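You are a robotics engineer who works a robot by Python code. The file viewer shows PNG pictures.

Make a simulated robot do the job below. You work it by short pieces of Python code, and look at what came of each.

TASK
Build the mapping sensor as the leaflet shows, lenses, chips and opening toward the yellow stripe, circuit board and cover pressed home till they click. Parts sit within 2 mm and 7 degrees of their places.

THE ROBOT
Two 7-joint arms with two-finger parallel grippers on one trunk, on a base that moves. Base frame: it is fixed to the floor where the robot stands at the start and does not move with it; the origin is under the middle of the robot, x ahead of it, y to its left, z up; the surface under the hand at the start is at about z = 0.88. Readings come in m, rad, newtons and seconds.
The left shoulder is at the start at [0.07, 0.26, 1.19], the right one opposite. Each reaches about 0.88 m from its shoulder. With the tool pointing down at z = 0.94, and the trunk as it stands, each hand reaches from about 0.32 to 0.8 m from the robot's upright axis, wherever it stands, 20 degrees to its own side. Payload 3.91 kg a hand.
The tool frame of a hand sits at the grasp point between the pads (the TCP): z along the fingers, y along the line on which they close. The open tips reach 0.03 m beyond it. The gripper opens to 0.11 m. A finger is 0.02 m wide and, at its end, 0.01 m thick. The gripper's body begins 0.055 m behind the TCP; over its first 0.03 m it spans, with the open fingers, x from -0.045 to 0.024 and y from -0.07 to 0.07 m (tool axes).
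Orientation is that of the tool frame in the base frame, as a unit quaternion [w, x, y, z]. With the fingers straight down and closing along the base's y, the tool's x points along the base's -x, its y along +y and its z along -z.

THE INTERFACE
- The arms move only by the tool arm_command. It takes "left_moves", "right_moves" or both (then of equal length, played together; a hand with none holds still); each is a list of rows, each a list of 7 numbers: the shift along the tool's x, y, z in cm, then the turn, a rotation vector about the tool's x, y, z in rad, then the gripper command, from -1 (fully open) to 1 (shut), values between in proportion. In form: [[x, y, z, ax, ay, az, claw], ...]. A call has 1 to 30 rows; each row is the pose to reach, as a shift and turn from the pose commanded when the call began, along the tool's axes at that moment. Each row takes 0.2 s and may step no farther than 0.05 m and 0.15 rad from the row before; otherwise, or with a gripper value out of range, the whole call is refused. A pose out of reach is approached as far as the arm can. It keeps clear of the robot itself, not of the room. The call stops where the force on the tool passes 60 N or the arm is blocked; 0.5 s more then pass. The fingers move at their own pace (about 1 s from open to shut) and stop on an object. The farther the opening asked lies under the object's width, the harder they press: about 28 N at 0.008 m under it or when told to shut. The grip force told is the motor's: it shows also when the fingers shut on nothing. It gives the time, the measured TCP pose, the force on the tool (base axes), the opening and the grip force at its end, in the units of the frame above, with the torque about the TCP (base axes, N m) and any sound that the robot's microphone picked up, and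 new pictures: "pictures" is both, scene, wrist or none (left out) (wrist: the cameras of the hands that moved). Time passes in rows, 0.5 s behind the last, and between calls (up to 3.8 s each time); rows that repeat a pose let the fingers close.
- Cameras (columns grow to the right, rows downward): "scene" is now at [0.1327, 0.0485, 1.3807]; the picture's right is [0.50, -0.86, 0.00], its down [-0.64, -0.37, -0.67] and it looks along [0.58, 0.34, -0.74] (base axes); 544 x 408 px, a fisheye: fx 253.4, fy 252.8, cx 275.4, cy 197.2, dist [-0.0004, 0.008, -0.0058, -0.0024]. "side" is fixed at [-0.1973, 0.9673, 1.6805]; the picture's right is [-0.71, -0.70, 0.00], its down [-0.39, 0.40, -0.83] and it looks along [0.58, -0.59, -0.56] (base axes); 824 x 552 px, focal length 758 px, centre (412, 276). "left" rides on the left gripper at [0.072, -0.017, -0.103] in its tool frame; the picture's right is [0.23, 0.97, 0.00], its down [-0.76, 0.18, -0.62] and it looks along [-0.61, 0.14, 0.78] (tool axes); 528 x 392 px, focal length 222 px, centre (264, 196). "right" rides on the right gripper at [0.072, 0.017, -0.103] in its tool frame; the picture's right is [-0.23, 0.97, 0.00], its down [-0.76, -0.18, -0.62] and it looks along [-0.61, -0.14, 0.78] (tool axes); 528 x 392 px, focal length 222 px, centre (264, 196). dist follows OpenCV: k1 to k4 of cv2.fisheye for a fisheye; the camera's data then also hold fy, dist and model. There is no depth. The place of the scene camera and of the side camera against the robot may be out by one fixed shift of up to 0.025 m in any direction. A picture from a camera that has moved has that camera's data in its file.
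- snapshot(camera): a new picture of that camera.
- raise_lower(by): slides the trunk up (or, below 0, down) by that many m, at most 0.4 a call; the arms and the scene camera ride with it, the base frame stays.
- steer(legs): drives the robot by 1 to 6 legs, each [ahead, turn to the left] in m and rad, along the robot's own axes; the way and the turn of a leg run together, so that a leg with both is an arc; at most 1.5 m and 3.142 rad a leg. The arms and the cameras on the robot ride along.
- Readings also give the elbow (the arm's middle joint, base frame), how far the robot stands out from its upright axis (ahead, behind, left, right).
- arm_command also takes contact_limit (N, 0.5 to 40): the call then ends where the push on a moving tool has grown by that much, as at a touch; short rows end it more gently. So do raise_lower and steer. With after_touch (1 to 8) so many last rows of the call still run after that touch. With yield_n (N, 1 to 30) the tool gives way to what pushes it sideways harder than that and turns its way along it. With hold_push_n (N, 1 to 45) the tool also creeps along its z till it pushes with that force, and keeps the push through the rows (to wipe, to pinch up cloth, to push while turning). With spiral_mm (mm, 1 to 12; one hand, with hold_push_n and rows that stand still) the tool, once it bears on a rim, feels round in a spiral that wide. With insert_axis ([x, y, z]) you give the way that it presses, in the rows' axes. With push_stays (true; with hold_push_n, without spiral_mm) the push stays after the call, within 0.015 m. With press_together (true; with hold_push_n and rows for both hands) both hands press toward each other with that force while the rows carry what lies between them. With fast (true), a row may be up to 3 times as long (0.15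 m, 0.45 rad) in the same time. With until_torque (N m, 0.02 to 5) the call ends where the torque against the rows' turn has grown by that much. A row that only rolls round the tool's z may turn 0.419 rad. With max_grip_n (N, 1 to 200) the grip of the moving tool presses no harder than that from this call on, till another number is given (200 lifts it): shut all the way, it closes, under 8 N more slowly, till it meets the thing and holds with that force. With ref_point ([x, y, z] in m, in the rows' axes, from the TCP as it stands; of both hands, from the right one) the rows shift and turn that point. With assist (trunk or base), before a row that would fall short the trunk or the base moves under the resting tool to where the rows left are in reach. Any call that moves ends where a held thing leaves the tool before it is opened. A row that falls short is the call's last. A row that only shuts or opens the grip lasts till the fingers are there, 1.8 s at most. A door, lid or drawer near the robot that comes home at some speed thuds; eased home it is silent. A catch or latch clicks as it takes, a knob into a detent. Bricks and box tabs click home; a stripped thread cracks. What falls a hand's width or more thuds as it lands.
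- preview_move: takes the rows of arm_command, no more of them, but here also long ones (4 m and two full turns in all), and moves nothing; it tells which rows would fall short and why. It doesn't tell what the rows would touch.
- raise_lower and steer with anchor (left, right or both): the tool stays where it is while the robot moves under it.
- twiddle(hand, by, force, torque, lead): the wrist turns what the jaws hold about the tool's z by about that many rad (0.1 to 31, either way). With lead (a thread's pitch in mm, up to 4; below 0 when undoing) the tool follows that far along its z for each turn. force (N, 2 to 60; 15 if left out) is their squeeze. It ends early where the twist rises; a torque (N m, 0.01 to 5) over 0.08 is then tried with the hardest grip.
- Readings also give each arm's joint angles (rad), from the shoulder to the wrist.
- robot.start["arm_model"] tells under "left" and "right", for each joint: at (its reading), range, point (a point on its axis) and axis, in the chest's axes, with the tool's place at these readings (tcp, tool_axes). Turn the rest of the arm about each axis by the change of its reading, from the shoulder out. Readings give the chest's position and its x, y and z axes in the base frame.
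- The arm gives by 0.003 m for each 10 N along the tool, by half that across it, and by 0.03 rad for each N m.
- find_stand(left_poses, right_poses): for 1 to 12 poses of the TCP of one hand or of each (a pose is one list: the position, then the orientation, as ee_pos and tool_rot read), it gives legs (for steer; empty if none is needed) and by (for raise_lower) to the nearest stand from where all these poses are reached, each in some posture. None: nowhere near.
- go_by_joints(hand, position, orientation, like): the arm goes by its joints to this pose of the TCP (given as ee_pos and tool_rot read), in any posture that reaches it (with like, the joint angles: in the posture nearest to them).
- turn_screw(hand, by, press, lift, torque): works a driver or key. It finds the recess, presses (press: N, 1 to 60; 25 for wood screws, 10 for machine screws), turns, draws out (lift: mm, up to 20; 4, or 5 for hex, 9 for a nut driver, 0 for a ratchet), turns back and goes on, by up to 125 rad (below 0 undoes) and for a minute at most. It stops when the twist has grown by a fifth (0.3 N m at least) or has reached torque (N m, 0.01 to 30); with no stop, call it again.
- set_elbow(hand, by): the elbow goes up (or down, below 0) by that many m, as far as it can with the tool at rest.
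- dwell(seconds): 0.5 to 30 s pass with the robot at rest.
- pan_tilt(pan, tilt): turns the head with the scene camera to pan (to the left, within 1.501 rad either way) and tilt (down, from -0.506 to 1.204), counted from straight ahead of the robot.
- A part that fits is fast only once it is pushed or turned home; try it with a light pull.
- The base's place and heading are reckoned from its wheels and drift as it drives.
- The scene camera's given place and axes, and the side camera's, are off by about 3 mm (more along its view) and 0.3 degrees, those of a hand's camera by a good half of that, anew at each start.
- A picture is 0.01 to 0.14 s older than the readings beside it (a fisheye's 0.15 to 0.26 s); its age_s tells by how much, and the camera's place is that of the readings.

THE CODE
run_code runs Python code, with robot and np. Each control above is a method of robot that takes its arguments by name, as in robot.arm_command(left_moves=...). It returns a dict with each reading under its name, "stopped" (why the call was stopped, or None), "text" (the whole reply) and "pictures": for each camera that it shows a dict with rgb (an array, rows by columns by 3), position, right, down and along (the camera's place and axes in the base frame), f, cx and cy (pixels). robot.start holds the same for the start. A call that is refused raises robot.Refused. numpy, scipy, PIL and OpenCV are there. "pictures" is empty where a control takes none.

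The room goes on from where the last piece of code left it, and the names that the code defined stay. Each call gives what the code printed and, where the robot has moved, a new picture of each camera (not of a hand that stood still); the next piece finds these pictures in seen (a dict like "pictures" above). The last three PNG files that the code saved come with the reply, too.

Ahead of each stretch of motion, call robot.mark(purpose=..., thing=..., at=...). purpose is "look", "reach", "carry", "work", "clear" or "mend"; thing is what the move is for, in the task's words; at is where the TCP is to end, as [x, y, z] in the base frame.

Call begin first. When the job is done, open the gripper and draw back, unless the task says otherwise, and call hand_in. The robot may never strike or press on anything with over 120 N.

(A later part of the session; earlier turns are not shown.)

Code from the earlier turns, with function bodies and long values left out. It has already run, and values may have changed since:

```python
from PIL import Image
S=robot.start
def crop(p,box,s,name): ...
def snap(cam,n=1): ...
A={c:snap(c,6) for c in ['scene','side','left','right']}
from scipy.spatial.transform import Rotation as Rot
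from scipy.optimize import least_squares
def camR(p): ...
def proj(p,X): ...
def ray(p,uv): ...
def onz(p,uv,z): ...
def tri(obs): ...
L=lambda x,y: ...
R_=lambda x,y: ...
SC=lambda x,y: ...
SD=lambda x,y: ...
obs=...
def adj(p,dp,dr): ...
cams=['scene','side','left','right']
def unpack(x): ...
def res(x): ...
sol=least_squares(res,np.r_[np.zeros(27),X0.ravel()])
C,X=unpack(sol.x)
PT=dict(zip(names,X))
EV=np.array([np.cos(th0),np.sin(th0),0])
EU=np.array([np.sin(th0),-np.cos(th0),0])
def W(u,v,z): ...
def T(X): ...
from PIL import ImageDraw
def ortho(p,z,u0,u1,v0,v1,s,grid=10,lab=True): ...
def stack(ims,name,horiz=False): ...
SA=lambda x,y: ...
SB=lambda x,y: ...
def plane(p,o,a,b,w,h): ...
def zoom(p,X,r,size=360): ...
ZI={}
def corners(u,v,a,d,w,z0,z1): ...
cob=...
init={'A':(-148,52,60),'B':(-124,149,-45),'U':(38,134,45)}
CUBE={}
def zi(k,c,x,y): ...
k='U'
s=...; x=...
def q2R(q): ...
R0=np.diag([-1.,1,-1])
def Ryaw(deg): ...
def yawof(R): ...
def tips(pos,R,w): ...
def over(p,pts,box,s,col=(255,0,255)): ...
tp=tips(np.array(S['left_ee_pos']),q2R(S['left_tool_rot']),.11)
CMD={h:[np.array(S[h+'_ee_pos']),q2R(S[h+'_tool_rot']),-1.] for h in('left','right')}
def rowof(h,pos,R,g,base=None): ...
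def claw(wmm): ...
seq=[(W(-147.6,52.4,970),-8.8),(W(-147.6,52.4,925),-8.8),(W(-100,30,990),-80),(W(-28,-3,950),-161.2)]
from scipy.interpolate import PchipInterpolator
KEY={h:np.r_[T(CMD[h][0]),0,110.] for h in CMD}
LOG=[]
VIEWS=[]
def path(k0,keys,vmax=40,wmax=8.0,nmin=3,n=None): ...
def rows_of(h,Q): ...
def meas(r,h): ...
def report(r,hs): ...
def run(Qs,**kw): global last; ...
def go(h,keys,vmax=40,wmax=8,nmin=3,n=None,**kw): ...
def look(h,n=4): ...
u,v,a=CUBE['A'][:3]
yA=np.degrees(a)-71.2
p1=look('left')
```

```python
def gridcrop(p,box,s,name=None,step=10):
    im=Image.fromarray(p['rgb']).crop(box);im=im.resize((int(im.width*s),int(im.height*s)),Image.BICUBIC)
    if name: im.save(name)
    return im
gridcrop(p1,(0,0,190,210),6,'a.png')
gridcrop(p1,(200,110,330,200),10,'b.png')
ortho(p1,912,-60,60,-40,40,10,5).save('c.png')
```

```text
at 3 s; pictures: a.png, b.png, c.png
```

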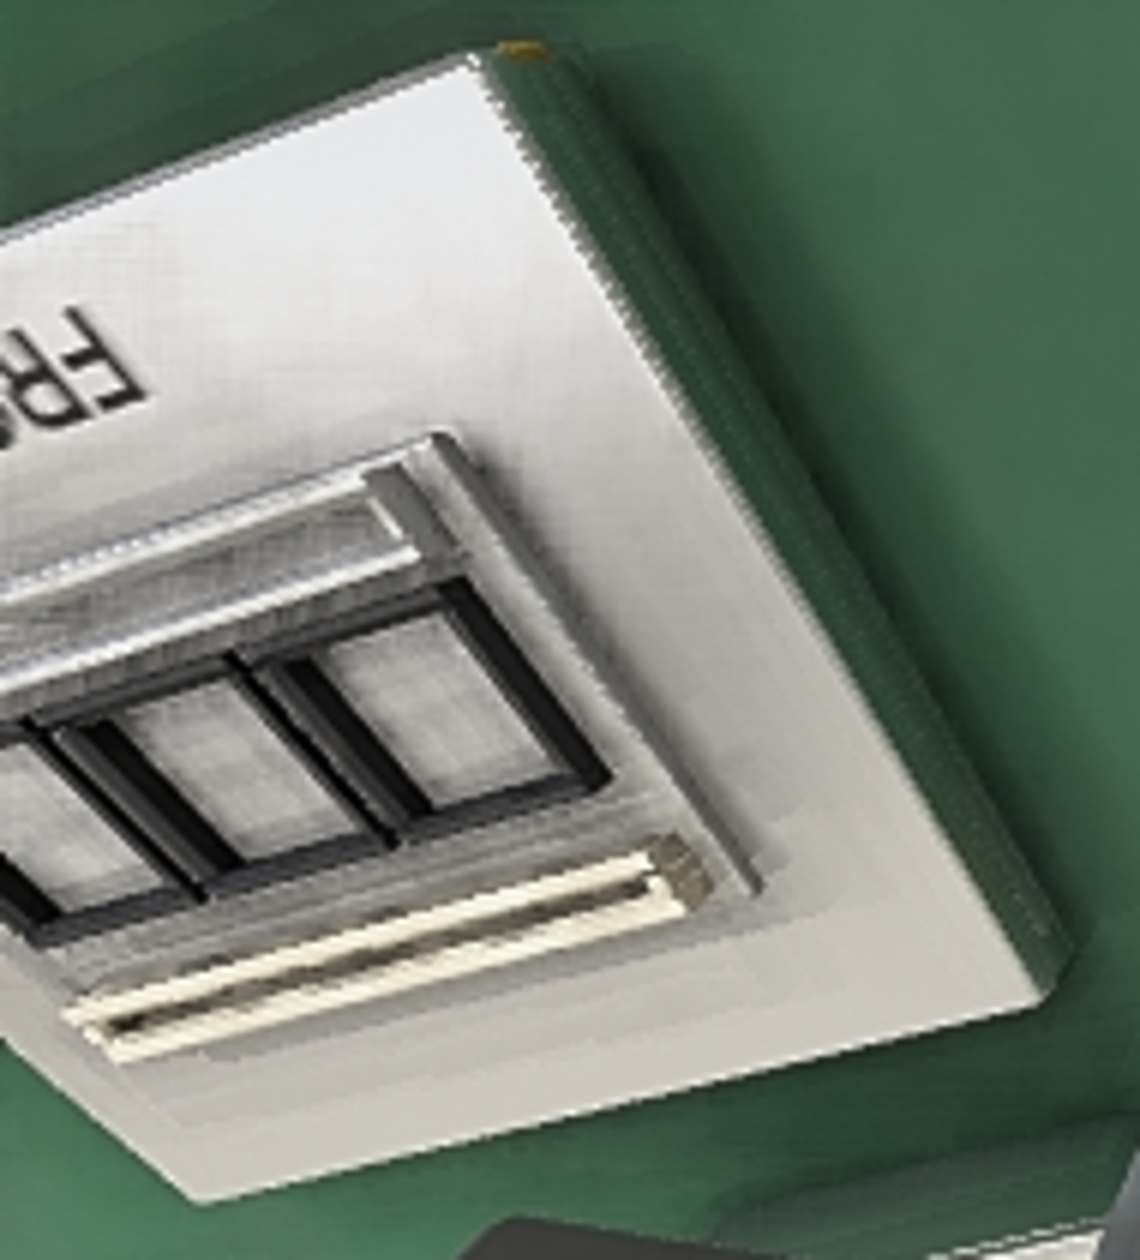

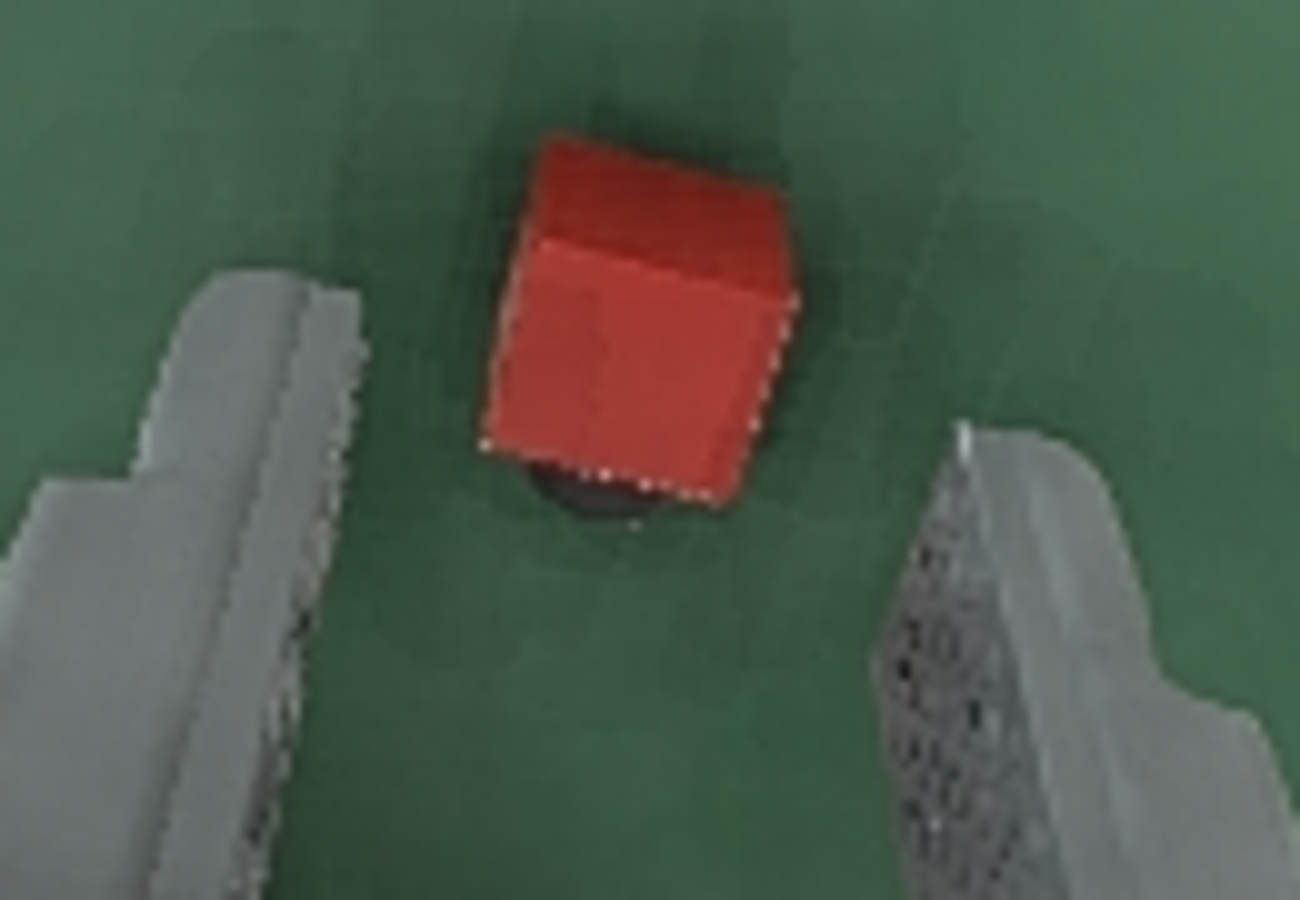

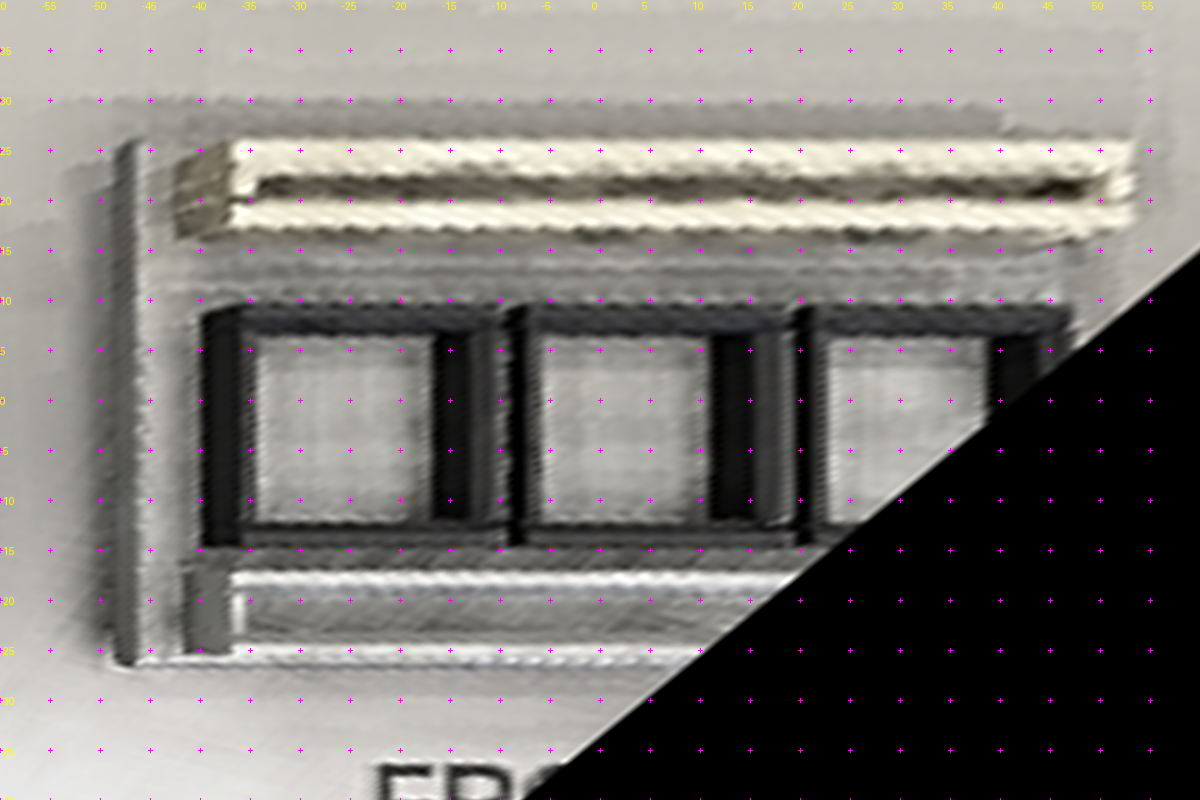

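```python
PAR=dict(pu=0,pv=0,pa=0,phx=72,phy=52,pz=905.4,mz=885,
 bhx=47,bhy=27,bz=909, sv=20,shx=43,shy=4.3,sz=917, kv=-3,kp=28,khx=13.5,khy=12.3,kix=10.7,kiy=9.5,kz=914,
 fv=-21,fhx=43,fhy=4.3,fz=916, cd=18,cw=19.6,cz=907.5,
 Au=-147.6,Av=52.4,Aa=62,Bu=-124.2,Bv=151.9,Ba=-46,Uu=35.3,Uv=135.6,Ua=49,
 Cu=-39,Cv=112,Ca=1.2,Chx=50,Chy=30,Cz=918.4, mRu=0,mRv=0,mLu=0,mLv=0,fx=9.5,fd=1.,fzt=30.)
PAR['mRu'],PAR['mRv']=T(PT['mat_BR'])[:2];PAR['mLu'],PAR['mLv']=T(PT['mat_BL'])[:2]
PRI={'fzt':(30,.7),'fx':(10,.7),'fd':(1,1)}
def loc(u0,v0,a,x,y,z):
    a=np.radians(a);return W(u0+x*np.cos(a)-y*np.sin(a),v0+x*np.sin(a)+y*np.cos(a),z)
def feat(P,f,view):
    k=f[0];pl=lambda x,y,z:loc(P['pu'],P['pv'],P['pa'],x,y,z)
    if k=='pl':return pl(f[1]*P['phx'],f[2]*P['phy'],P['pz'] if len(f)<4 else P['mz'])
    if k=='base':return pl(f[1]*P['bhx'],f[2]*P['bhy'],P['bz'] if f[3] else P['pz'])
    if k=='sock':return pl(f[1]*P['shx'],P['sv']+f[2]*P['shy'],P['sz'] if f[3] else P['bz'])
    if k=='fsock':return pl(f[1]*P['fhx'],P['fv']+f[2]*P['fhy'],P['fz'] if f[3] else P['bz'])
    if k=='pko':return pl(f[4]*P['kp']+f[1]*P['khx'],P['kv']+f[2]*P['khy'],P['kz'] if f[3] else P['bz'])
    if k=='pki':return pl(f[4]*P['kp']+f[1]*P['kix'],P['kv']+f[2]*P['kiy'],P['kz'] if f[3] else P['bz'])
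    if k in'ABU':return loc(P[k+'u'],P[k+'v'],P[k+'a'],f[1]*P['cd']/2,f[2]*P['cw']/2,P['cz'] if f[3] else P['mz'])
    if k=='cov':return loc(P['Cu'],P['Cv'],P['Ca'],f[1]*P['Chx'],f[2]*P['Chy'],P['Cz'] if f[3] else P['mz'])
    if k=='mat':return W(P['m'+f[1]+'u'],P['m'+f[1]+'v'],P['mz'])
    if k=='fin':return view['tcp']+view['R']@np.array([f[1]*P['fx'],f[2]*(f[3]/2+P['fd']),P['fzt']])/1000
    return XF[k](P,f,view)
XF={}
for c in cams:
    A[c]['hand']=c
    if c in('left','right'):A[c]['tcp']=np.array(S[c+'_ee_pos']);A[c]['R']=q2R(S[c+'_tool_rot'])
OBS=[]
sg={'L':-1,'R':1,'F':-1,'B':1}
for k,o in obs.items():
    t,n=k.split('_');f={'pl':('pl',sg[n[1]],sg[n[0]]),'cov':('cov',sg[n[1]],sg[n[0]],1),'mat':('mat',n[1])}[t]
    for c,uv in o.items():OBS.append((A[c],f,uv,.5))
def addo(p,org,s,lst,sig=.4):
    for f,xy in lst:OBS.append((p,f,np.array(org)+np.array(xy)/s,sig))
addo(p1,(0,0),6,[(('pl',-1,-1),(476,52)),(('pl',-1,1),(1042,1001)),(('pl',1,1),(200,1205)),
 (('sock',-1,-1,1),(645,847)),(('sock',-1,1,1),(686,912)),(('sock',1,-1,1),(60,1013)),(('sock',1,1,1),(117,1068)),
 (('sock',-1,-1,0),(673,830)),(('sock',-1,1,0),(717,888)),(('base',-1,-1,1),(432,432)),(('base',-1,1,1),(752,895)),(('base',-1,1,0),(768,885)),
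 (('pko',-1,-1,0,-1),(465,575)),(('pko',-1,1,0,-1),(613,778)),(('pko',-1,-1,1,-1),(440,588)),(('pko',-1,1,1,-1),(590,792)),(('pko',1,1,1,1),(35,948)),
 (('pki',-1,1,1,-1),(556,773)),(('pki',1,1,0,-1),(437,808)),(('pki',-1,1,1,0),(361,832)),(('pki',1,1,0,0),(247,865)),(('pki',-1,1,1,1),(168,888)),(('pki',1,1,0,1),(62,917)),
 (('fsock',-1,-1,1),(360,475)),(('fsock',-1,1,1),(420,555)),(('fsock',-1,-1,0),(400,462))])
addo(p1,(200,110),10,[(('A',-1,-1,1),(530,235)),(('A',-1,1,1),(800,297)),(('A',1,1,1),(732,508)),(('A',1,-1,1),(478,450)),(('A',-1,-1,0),(548,130)),(('A',-1,1,0),(782,188)),
 (('fin',1,-1,37.5),(362,290)),(('fin',1,1,37.5),(960,420)),(('fin',-1,1,37.5),(872,660))],.3)
addo(p1,(0,0),2.5,[(('mat','L'),(1000,530))],.5)
addo(A['left'],(100,100),4,[(('fin',1,-1,110),(308,113)),(('fin',1,1,110),(988,255)),(('fin',-1,1,110),(940,343))],.5)
cidx=[(1,1,1),(1,-1,1),(-1,-1,1),(-1,1,1),(1,1,0),(1,-1,0),(-1,-1,0),(-1,1,0)]
for k in cob:
    x=CUBE[k];cs=corners(x[0],x[1],x[2],x[3],x[4],885,x[5])
    for c,pts in cob[k].items():
        pr=proj(C[c],cs)
        for j,q in enumerate(pts):
            uv=zi(k,c,*q);i=min(range(4) if j<4 else range(4,8),key=lambda i:np.linalg.norm(pr[i]-uv))
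            OBS.append((A[c],(k,)+cidx[i],uv,.6))
addo(A['side'],(280,240),4.5,[(('sock',-1,-1,1),(633,502)),(('sock',-1,1,1),(614,497)),(('sock',1,1,1),(718,359)),(('sock',1,-1,1),(735,363)),(('base',-1,-1,1),(745,559)),(('base',-1,1,1),(603,517))],.8)
addo(A['right'],(280,0),5,[(('sock',1,-1,1),(692,152)),(('sock',1,1,1),(699,181)),(('base',1,1,1),(677,194))],.8)
CAL={c:np.zeros(6) for c in cams};CAL['sh']=sol.x[:3].copy()
def cor(p,CALx=None,dv=None):
    K=CALx or CAL;c=p['hand'];d=K[c];Rm=camR(p)
    dp=Rm.T@d[:3]+(K['sh'] if c in('scene','side') else 0);dr=Rm.T@d[3:]
    if dv is not None:dp=dp+dv[:3];dr=dr+dv[3:]
    return adj(p,dp,dr)
def BA(verbose=1.2):
    global PAR
    keys=list(PAR);x0=np.array([PAR[k] for k in keys],float);nk=len(keys)
    vs=[]
    for o in OBS:
        if not any(o[0] is v for v in vs):vs.append(o[0])
    grp=[[o for o in OBS if o[0] is v] for v in vs]
    def un(x):
        P=dict(zip(keys,x[:nk]));K={c:x[nk+6*i:nk+6*i+6]/1000 for i,c in enumerate(cams)};K['sh']=x[nk+24:nk+27]/1000
        return P,K,x[nk+27:].reshape(-1,6)/1000
    def errs(x):
        P,K,D=un(x);out=[]
        for v,g,d in zip(vs,grp,D):
            q=cor(v,K,d);out.append(proj(q,np.array([feat(P,o[1],v) for o in g]))-np.array([o[2] for o in g]))
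        return out
    def f(x):
        P,K,D=un(x);r=[(x[:nk]-x0)/10,K['sh']/.015,(D/np.array([.00015]*3+[.0006]*3)).ravel(),[(P[k]-m)/s for k,(m,s) in PRI.items()]]
        for c in cams:
            s=1 if c in('scene','side') else .55;r.append(K[c]/(s*np.array([.002,.002,.003,.004,.004,.004])))
        for e,g in zip(errs(x),grp):r.append((e/np.array([o[3] for o in g])[:,None]).ravel())
        return np.concatenate(r)
    s=least_squares(f,np.r_[x0,np.concatenate([CAL[c] for c in cams])*1000,CAL['sh']*1000,np.zeros(6*len(vs))],loss='soft_l1',f_scale=2,max_nfev=25)
    P,K,D=un(s.x);PAR=P;CAL.update(K)
    sd=np.sqrt(np.diag(np.linalg.inv(s.jac.T@s.jac)))
    print('cost',round(s.cost,1),'n',2*len(OBS));print(', '.join('%s %.2f(%.1f)'%(k,P[k],e) for k,e in zip(keys,sd)))
    print({c:np.round(K[c]*1000,2) for c in K})
    for i,(e,g) in enumerate(zip(errs(s.x),grp)):
        for ee,o in zip(e,g):
            if np.abs(ee).max()>verbose:print('  view',i,o[0]['hand'],o[1],np.round(ee,1))
BA()
```

```text
cost 78.2 n 230
pu 0.96(0.5), pv 3.51(0.5), pa -0.02(0.1), phx 71.77(0.3), phy 51.41(0.2), pz 905.32(1.0), mz 887.76(1.2), bhx 47.04(0.3), bhy 26.40(0.2), bz 909.95(1.0), sv 20.00(0.2), shx 43.44(0.2), shy 4.03(0.1), sz 916.62(1.0), kv -3.02(0.2), kp 28.16(0.2), khx 12.69(0.3), khy 11.51(0.1), kix 10.38(0.2), kiy 9.26(0.2), kz 914.17(1.0), fv -21.59(0.2), fhx 42.83(0.4), fhy 3.83(0.1), fz 915.78(1.1), cd 18.03(0.2), cw 20.08(0.2), cz 908.47(1.1), Au -147.04(0.2), Av 55.40(0.5), Aa 61.19(0.5), Bu -123.45(0.6), Bv 154.72(0.8), Ba -46.46(1.5), Uu 36.10(0.8), Uv 138.63(0.9), Ua 48.96(1.5), Cu -38.04(0.6), Cv 115.30(0.7), Ca 1.35(0.3), Chx 50.12(0.3), Chy 29.64(0.3), Cz 918.62(1.1), mRu 269.08(1.3), mRv 175.94(1.2), mLu -268.17(0.6), mLv 176.00(1.0), fx 9.67(0.1), fd 1.02(0.2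), fzt 30.07(0.6)
{'scene': array([-0.44, -0.01, -1.25,  0.33, -0.87,  1.39]), 'side': array([-0.03,  0.13,  1.34, -1.27,  1.44,  1.81]), 'left': array([ 1.52,  1.05,  2.52, -4.8 , -0.75, -0.61]), 'right': array([ 0.21,  1.21,  1.22, -2.42, -0.17,  0.33]), 'sh': array([-14.05,  -4.58,  -1.18])}
  view 2 side ('mat', 'L') [ 0.3 -2.3]
  view 4 left ('base', -1, -1, 1) [-0.9  1.4]
at 3 s; pictures: none, as the robot has not moved
```

```python
u,v,y=-146.7,54.8,61.2-71.2
robot.mark(purpose='reach',thing='red lens block (left pocket)',at=list(W(u,v,927)))
Q=path(KEY['left'],[(u,v,927,y,34)],vmax=12)
Q=np.vstack([Q,[u,v,927,y,34],[u,v,927,y,0],[u,v,927,y,0]])
r=run({'left':Q},max_grip_n=15)
p2=look('left')
gridcrop(p2,(190,100,340,220),8,'a.png')
```

```text
left t 5.6 cmd [-146.7   54.8  927.   -10.     0. ] meas [-145.78   54.93  925.7   -10.1 ] tilt(u,v) deg [-0.16  0.2 ] F [-0.7 -0.3  1.5] M [0.03 0.02 0.02] w 0.0194 gf 13.3 j [-0.808, 2.318, 0.332, 2.159, -0.803, 0.098, 2.454]
  > left joints allow a turn about the tool's z of: [5.411, -0.524]
at 6 s; pictures: scene, left, side, a.png
```

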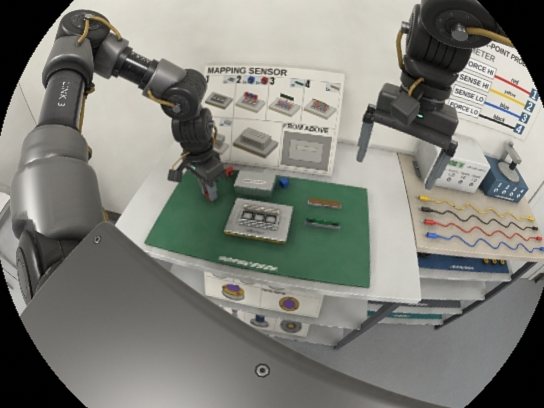

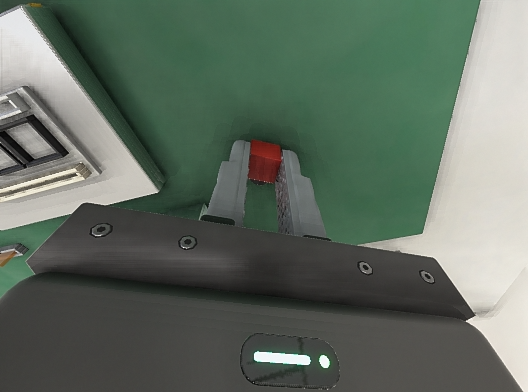

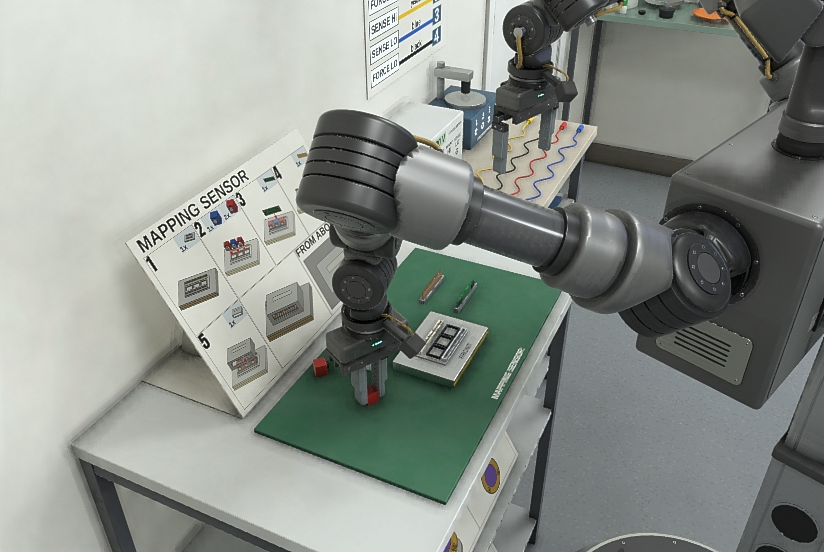

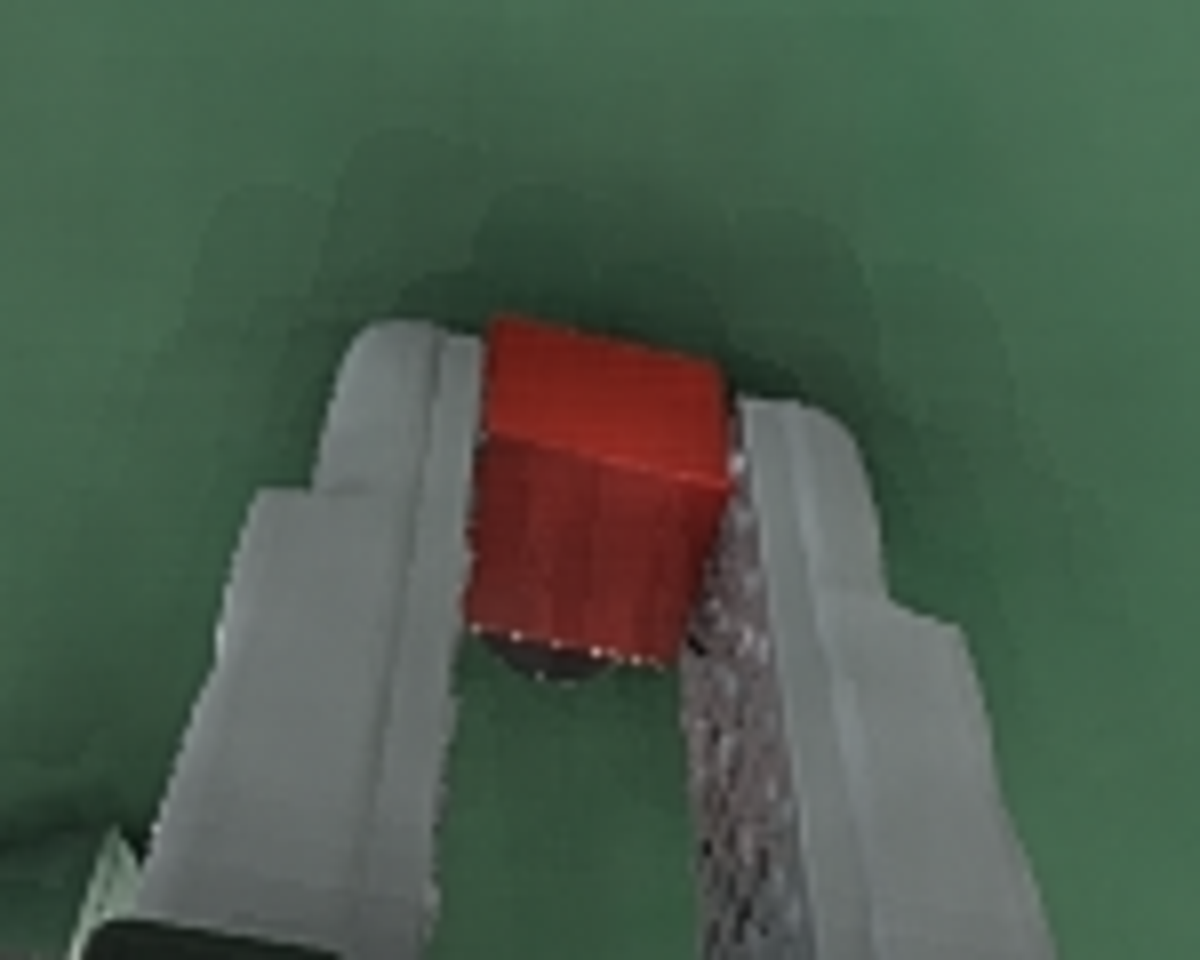

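```python
robot.mark(purpose='carry',thing='red lens block (left pocket)',at=list(W(-27.2,0.5,948)))
r=go('left',[(-144,53,965,-25,0),(-90,25,988,-90,0),(-32,2,975,-152,0),(-27.2,0.5,962,-161.2,0)])
p3=look('left')
Image.fromarray(p3['rgb']).resize((1320,980),Image.BICUBIC).save('a.png')
gridcrop(p3,(190,70,370,220),7,'b.png')
```

```text
left t 10.9 cmd [ -27.2    0.5  962.  -161.2    0. ] meas [ -26.05    0.75  961.4  -161.47] tilt(u,v) deg [-0.24 -0.08] F [-0.9  0.3  1.1] M [-0.02  0.02 -0.01] w 0.0193 gf 13.0 j [-0.908, 2.531, 0.702, 2.339, -0.902, 0.106, 0.278]
  > left joints allow a turn about the tool's z of: [3.142, -2.618]
at 11 s; pictures: scene, left, side, a.png, b.png
```

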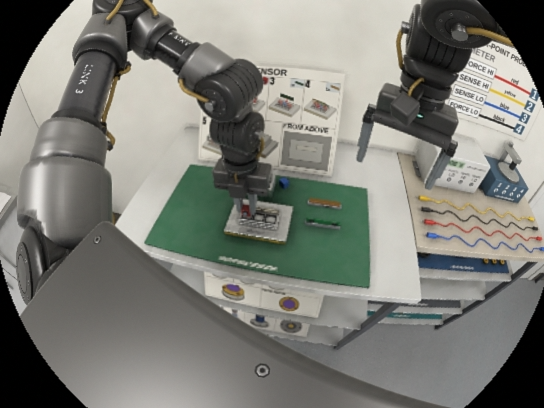

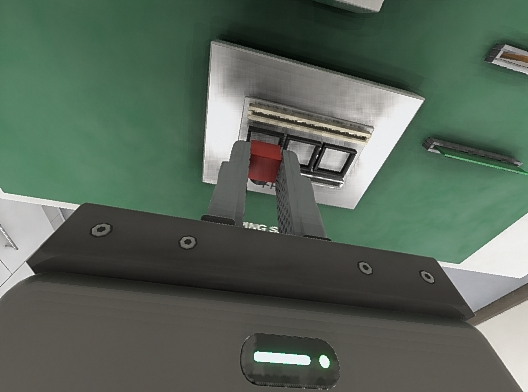

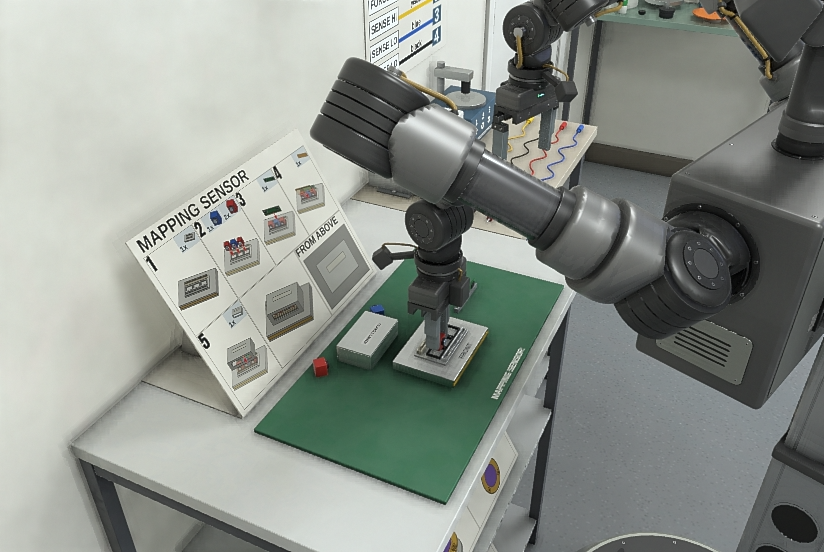

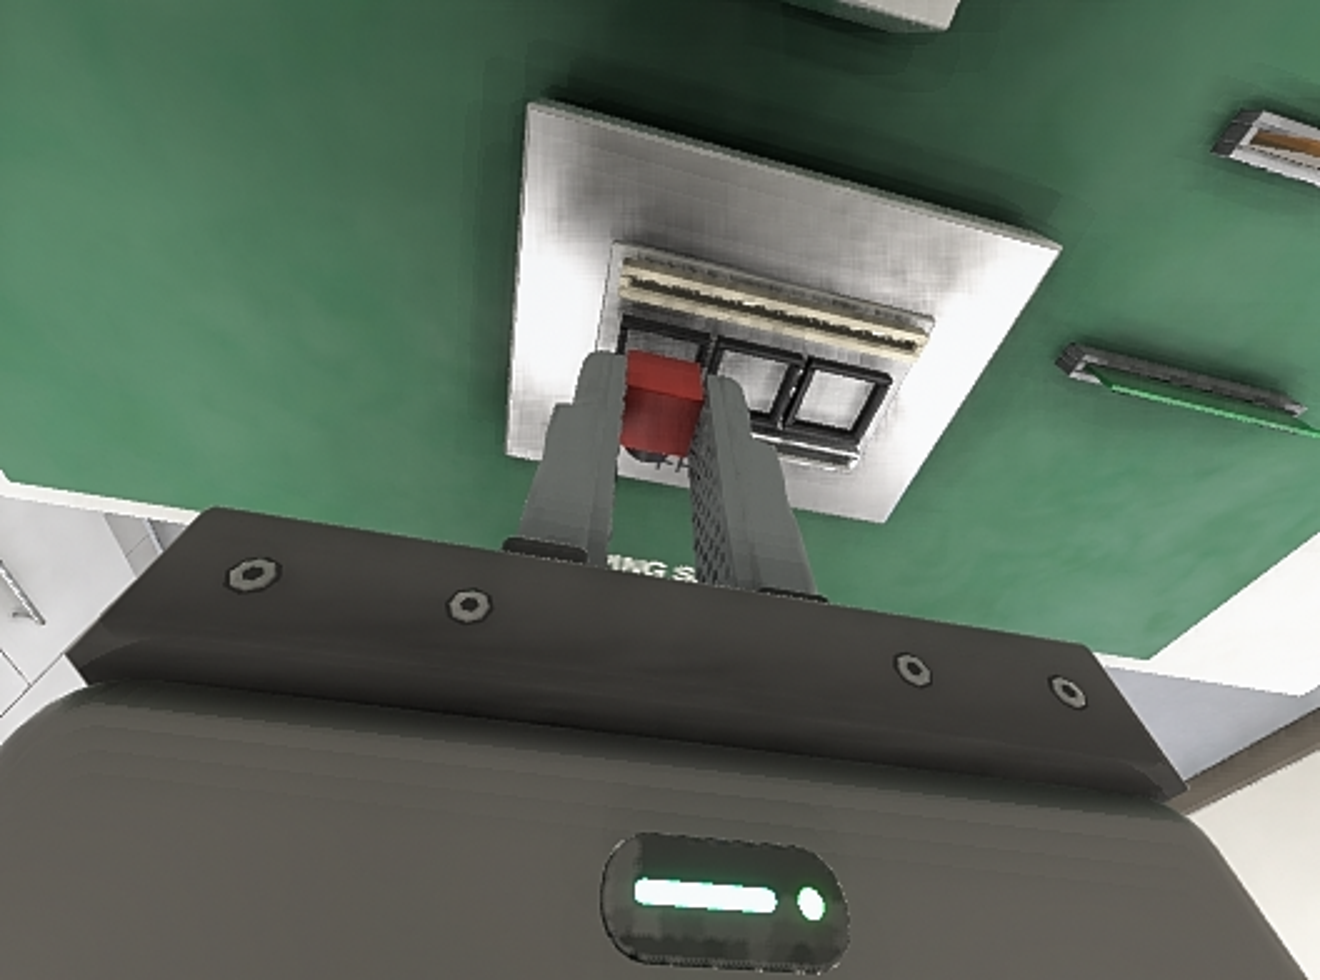

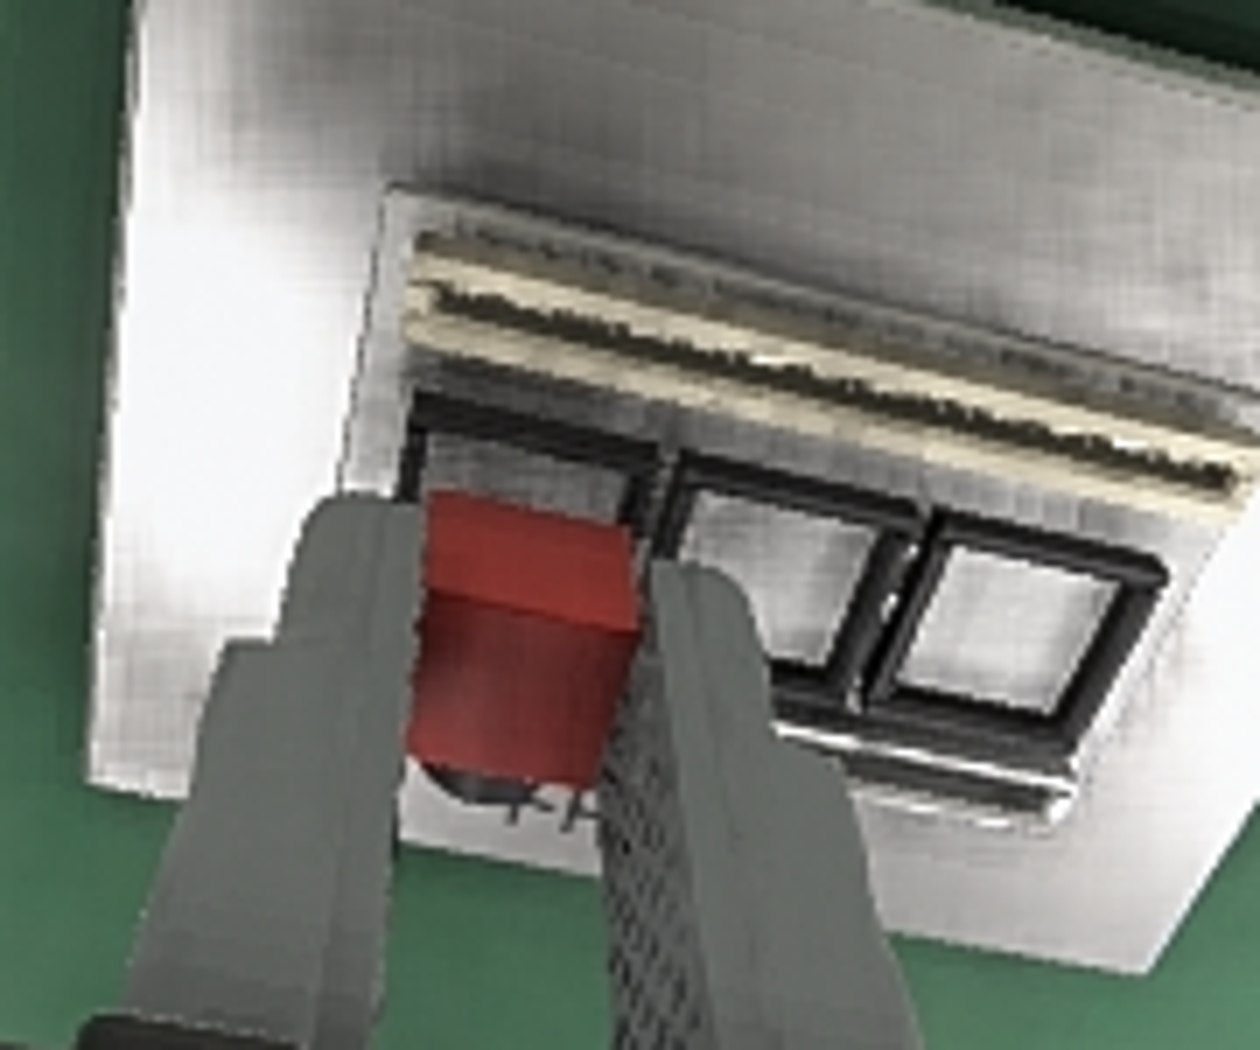

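```python
def held(P,f,view):
    n=f[4];a=np.radians(P[n+'a'])
    x=f[1]*P['cd']/2;y=f[2]*P['cw']/2
    # cube axes in tool: lens=-x (a=0), left=+y
    q=np.array([P[n+'x']-(x*np.cos(a)-y*np.sin(a)),P[n+'y']+(x*np.sin(a)+y*np.cos(a)),P[n+'z']-(P['cz']-P['mz'])*f[3]])
    return view['tcp']+view['R']@q/1000
XF['held']=held
PAR.update(hAx=0,hAy=0,hAz=38,hAa=0);PRI['hAy']=(0,.2);PRI['hAa']=(0,.4)
addo(p3,(190,70),7,[(('pl',-1,-1),(86,783)),(('pl',1,-1),(1143,974)),(('base',-1,1,1),(388,193)),(('sock',-1,1,1),(413,252)),(('sock',-1,-1,1),(405,342)),(('sock',-1,1,0),(416,233)),
 (('pko',-1,1,0,-1),(412,390)),(('pko',1,1,0,1),(1160,556)),(('pko',1,1,1,1),(1171,578)),(('pko',-1,1,0,1),(935,508)),(('pko',-1,1,0,0),(681,450)),
 (('pki',-1,1,1,-1),(427,432)),(('pki',-1,1,1,0),(694,487)),(('pki',-1,1,1,1),(950,542)),(('pki',1,-1,0,1),(1055,716)),(('pki',1,-1,0,0),(825,668)),(('fsock',1,1,1),(1075,778))])
addo(p3,(0,0),2.5,[(('pl',-1,1),(528,103)),(('pl',1,1),(1062,248))],.5)
hc=lambda n,pts:[(('held',)+c+(n,),q) for c,q in zip([(-1,-1,1),(-1,1,1),(1,1,1),(1,-1,1),(-1,-1,0),(-1,1,0)],pts) if q]
addo(p3,(190,70),7,hc('hA',[(422,590),(639,634),(594,790),(408,755),(428,488),(630,527)]),.3)
addo(p2,(190,100),8,hc('hA',[(484,434),(732,485),(678,668),(466,628),(492,313),(722,360)])+[(('fin',1,-1,19.4),(482,338)),(('fin',1,1,19.4),(737,397))],.3)
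OBS[:]=[o for o in OBS if o[1][0]!='mat']
BA()
def model_polys(P,what):
    out=[];sq=[(-1,-1),(1,-1),(1,1),(-1,1)]
    for w in what:
        if w=='pl':out.append([feat(P,('pl',a,b),None) for a,b in sq])
        elif w in('base','sock','fsock','cov','A','B','U'):out.append([feat(P,(w,a,b,1),None) for a,b in sq])
        elif w in('pko','pki'):
            for i in(-1,0,1):out.append([feat(P,(w,a,b,1,i),None) for a,b in sq])
    return [np.array(o) for o in out]
over(cor(p3),model_polys(PAR,['pl','base','sock','fsock','pko','pki']),(190,30,430,220),5.5).save('a.png')
over(cor(p2),model_polys(PAR,['pl','base','sock','fsock','pko','pki']),(0,0,190,230),5).save('b.png')
print('held cube bottom centre',T(held(PAR,('held',0,0,0,'hA'),p3)),'at pick',T(held(PAR,('held',0,0,0,'hA'),p2)),'pocket',T(feat(PAR,('pki',0,0,0,-1),None)))
```

```text
cost 225.5 n 280
pu 1.72(0.2), pv 3.28(0.2), pa -0.03(0.1), phx 71.98(0.2), phy 51.69(0.1), pz 905.14(0.7), mz 888.40(1.0), bhx 47.03(0.2), bhy 26.59(0.2), bz 909.77(0.7), sv 19.96(0.1), shx 43.54(0.1), shy 4.04(0.1), sz 916.62(0.7), kv -3.15(0.1), kp 28.33(0.1), khx 12.85(0.1), khy 11.59(0.1), kix 10.79(0.1), kiy 9.52(0.1), kz 914.21(0.7), fv -21.68(0.2), fhx 42.68(0.2), fhy 3.88(0.1), fz 915.20(0.8), cd 17.92(0.2), cw 19.81(0.2), cz 909.16(0.9), Au -147.08(0.2), Av 54.93(0.3), Aa 61.19(0.5), Bu -123.65(0.5), Bv 154.24(0.6), Ba -46.44(1.6), Uu 36.92(0.6), Uv 138.40(0.7), Ua 49.00(1.5), Cu -37.45(0.5), Cv 115.29(0.5), Ca 1.38(0.3), Chx 50.23(0.3), Chy 29.71(0.3), Cz 918.51(0.9), mRu 269.08(10.0), mRv 175.94(10.0), mLu -268.17(10.0), mLv 176.00(10.0), fx 9.57(0.1), fd 1.07(0.1), fzt 30.07(0.6), hAx -1.96(0.6), hAy 0.30(0.2), hAz 39.61(1.3), hAa 1.07(0.3)
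{'scene': array([ 0.22,  0.01, -0.38,  0.01,  0.42,  0.98]), 'side': array([ 0.05,  0.27, -0.41, -0.73,  1.03,  0.74]), 'left': array([ 1.68,  0.89,  1.95, -4.4 , -1.62, -0.89]), 'right': array([-0.35,  1.43,  1.18, -2.52, -0.74,  0.64]), 'sh': array([-15.37,  -4.32,  -0.26])}
  view 3 right ('U', -1, -1, 1) [1.3 0.1]
  view 4 left ('base', -1, -1, 1) [-1.1  1.4]
  view 4 left ('pki', -1, 1, 1, -1) [1.4 0.8]
  view 5 left ('held', 1, -1, 1, 'hA') [-2.6 -0. ]
  view 6 left ('held', 1, -1, 1, 'hA') [-2.6 -0.2]
held cube bottom centre [-25.9296  -1.2571 921.787 ] at pick [-145.2032   56.9174  886.0901] pocket [-26.6099   0.1468 909.7682]
at 11 s; pictures: a.png, b.png
```

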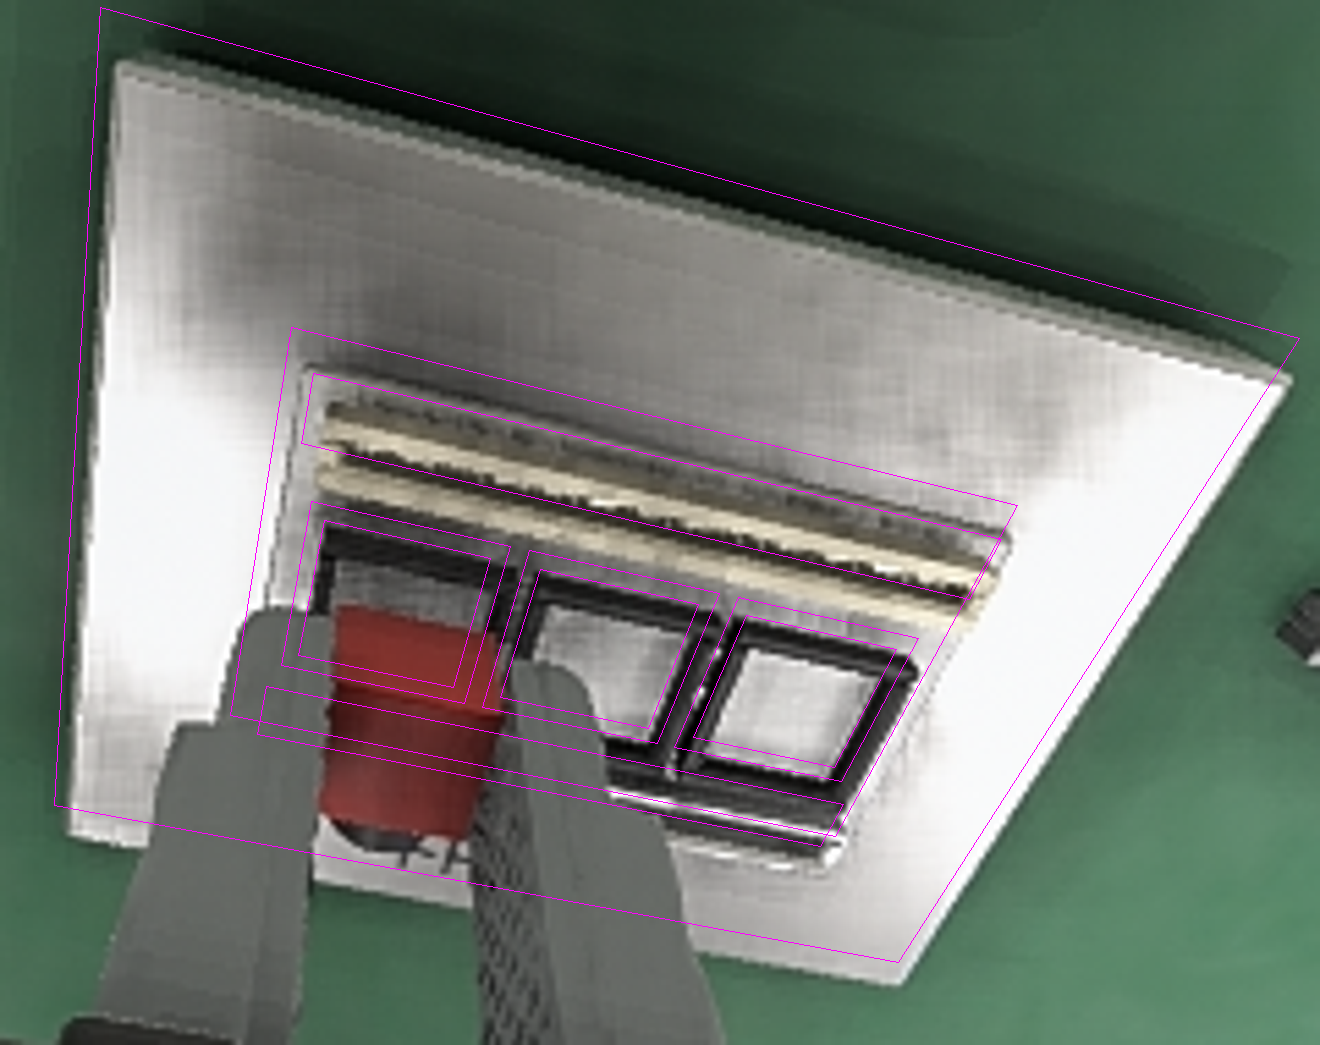

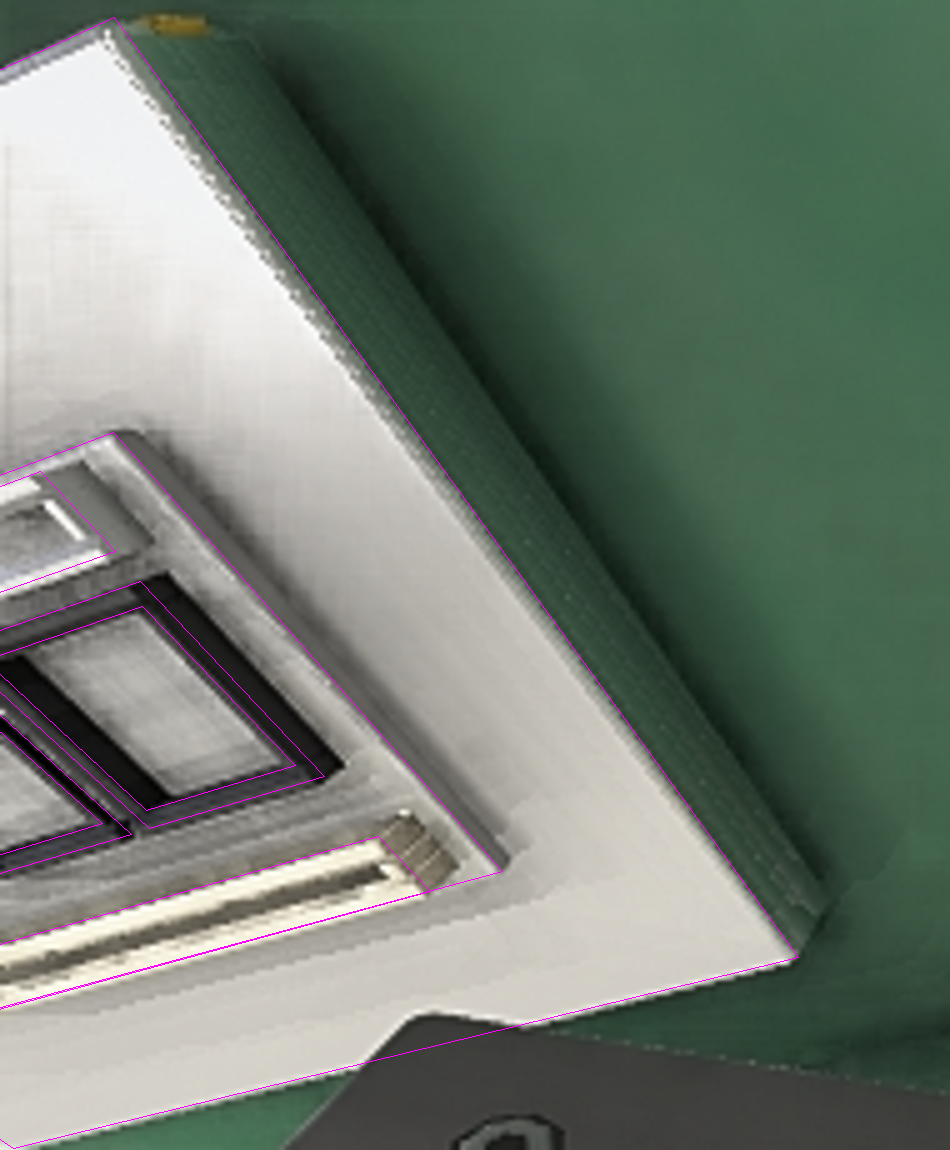

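```python
OBS[:]=[o for o in OBS if not(o[1][0]=='held' and o[1][1:4]==(1,-1,1))]
PAR['fx0']=0;PRI['fzt']=(30,3);PRI['fx0']=(0,3)
_feat=feat
def feat(P,f,view):
    if f[0]=='fin':return view['tcp']+view['R']@np.array([P['fx0']+f[1]*P['fx'],f[2]*(f[3]/2+P['fd']),P['fzt']])/1000
    return _feat(P,f,view)
def BA(verbose=1.2,show=None):
    global PAR,DV
    keys=list(PAR);x0=np.array([PAR[k] for k in keys],float);nk=len(keys)
    vs=[]
    for o in OBS:
        if not any(o[0] is v for v in vs):vs.append(o[0])
    grp=[[o for o in OBS if o[0] is v] for v in vs]
    def un(x):
        P=dict(zip(keys,x[:nk]));K={c:x[nk+6*i:nk+6*i+6]/1000 for i,c in enumerate(cams)};K['sh']=x[nk+24:nk+27]/1000
        return P,K,x[nk+27:].reshape(-1,6)/1000
    def errs(x):
        P,K,D=un(x);out=[]
        for v,g,d in zip(vs,grp,D):
            q=cor(v,K,d);out.append(proj(q,np.array([feat(P,o[1],v) for o in g]))-np.array([o[2] for o in g]))
        return out
    def f(x):
        P,K,D=un(x);r=[(x[:nk]-x0)/10,K['sh']/.015,(D/np.array([.00015]*3+[.0006]*3)).ravel(),[(P[k]-m)/s for k,(m,s) in PRI.items()]]
        for c in cams:
            s=1 if c in('scene','side') else .55;r.append(K[c]/(s*np.array([.002,.002,.003,.004,.004,.004])))
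        for e,g in zip(errs(x),grp):
            z=(e/np.array([o[3] for o in g])[:,None]).ravel();r.append(z/(1+(z/3)**2)**.25)
        return np.concatenate(r)
    s=least_squares(f,np.r_[x0,np.concatenate([CAL[c] for c in cams])*1000,CAL['sh']*1000,np.zeros(6*len(vs))],max_nfev=12)
    P,K,D=un(s.x);PAR=P;CAL.update(K);DV=D
    sd=np.sqrt(np.diag(np.linalg.inv(s.jac.T@s.jac)))
    print('cost',round(s.cost,1),'n',2*len(OBS),'max view shift',np.round(np.abs(D).max(1)*1000,2));print(', '.join('%s %.2f(%.1f)'%(k,P[k],e) for k,e in zip(keys,sd) if show is None or k.startswith(show)))
    print({c:np.round(K[c]*1000,2) for c in K})
    for i,(e,g) in enumerate(zip(errs(s.x),grp)):
        for ee,o in zip(e,g):
            if np.abs(ee).max()>verbose:print('  view',i,o[0]['hand'],o[1],np.round(ee,1))
BA()
over(cor(p3),model_polys(PAR,['pl','base','sock','fsock','pko','pki']),(190,30,430,220),5.5).save('a.png')
print('held cube bottom centre',T(held(PAR,('held',0,0,0,'hA'),p3)),'at pick',T(held(PAR,('held',0,0,0,'hA'),p2)),'pocket',T(feat(PAR,('pki',0,0,0,-1),None)))
```

```text
cost 277.5 n 276 max view shift [1.13 0.03 0.02 0.14 0.68 2.1  1.32]
pu 2.52(0.2), pv 1.60(0.2), pa 0.04(0.1), phx 72.35(0.2), phy 51.99(0.2), pz 905.12(1.1), mz 888.88(1.3), bhx 47.26(0.2), bhy 26.76(0.2), bz 909.85(1.1), sv 20.11(0.1), shx 43.77(0.2), shy 4.05(0.1), sz 916.78(1.1), kv -3.15(0.1), kp 28.50(0.1), khx 12.90(0.1), khy 11.67(0.1), kix 10.84(0.1), kiy 9.57(0.1), kz 914.33(1.1), fv -21.81(0.2), fhx 42.91(0.2), fhy 3.91(0.1), fz 915.29(1.1), cd 18.13(0.2), cw 20.26(0.2), cz 909.18(1.2), Au -147.29(0.2), Av 53.36(0.3), Aa 61.32(0.4), Bu -123.65(0.5), Bv 152.84(0.6), Ba -46.40(1.5), Uu 37.73(0.6), Uv 137.09(0.6), Ua 49.01(1.4), Cu -36.89(0.4), Cv 114.04(0.5), Ca 1.43(0.3), Chx 50.45(0.3), Chy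 29.77(0.3), Cz 918.36(1.2), mRu 269.08(10.0), mRv 175.94(10.0), mLu -268.17(10.0), mLv 176.00(10.0), fx 9.57(0.1), fd 1.44(0.2), fzt 30.91(1.3), hAx -1.94(0.6), hAy 0.28(0.2), hAz 39.91(1.5), hAa 0.30(0.3), fx0 0.80(0.5)
{'scene': array([ 0.96,  0.23, -0.69, -0.54,  1.88,  0.37]), 'side': array([-0.31,  0.6 , -1.82, -0.79,  0.76,  0.22]), 'left': array([ 1.44,  0.07, -0.21, -3.66, -1.12, -1.97]), 'right': array([-1.02,  1.  ,  1.18, -2.17, -1.3 , -0.08]), 'sh': array([-18.24,  -4.65,   1.77])}
  view 0 left ('fin', 1, -1, 110) [ 1.4 -0. ]
  view 0 left ('fin', 1, 1, 110) [-1.5  0.3]
  view 3 right ('U', -1, -1, 1) [ 1.3 -0. ]
  view 4 left ('base', -1, -1, 1) [-1.2  1.4]
  view 4 left ('pki', -1, 1, 1, -1) [1.4 0.8]
  view 5 left ('held', -1, -1, 1, 'hA') [-0.6 -4.2]
  view 5 left ('held', -1, 1, 1, 'hA') [ 0.3 -3.9]
  view 5 left ('held', 1, 1, 1, 'hA') [-0.6 -2.8]
  view 5 left ('held', -1, -1, 0, 'hA') [ 0.1 -3.4]
  view 5 left ('held', -1, 1, 0, 'hA') [-0.1 -2.8]
  view 6 left ('held', -1, -1, 0, 'hA') [0.4 1.7]
  view 6 left ('held', -1, 1, 0, 'hA') [-0.2  1.9]
held cube bottom centre [-25.9462  -1.2375 921.4956] at pick [-145.2001   56.8935  885.7986] pocket [-25.9696  -1.5778 909.849 ]
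at 11 s; pictures: a.png
```

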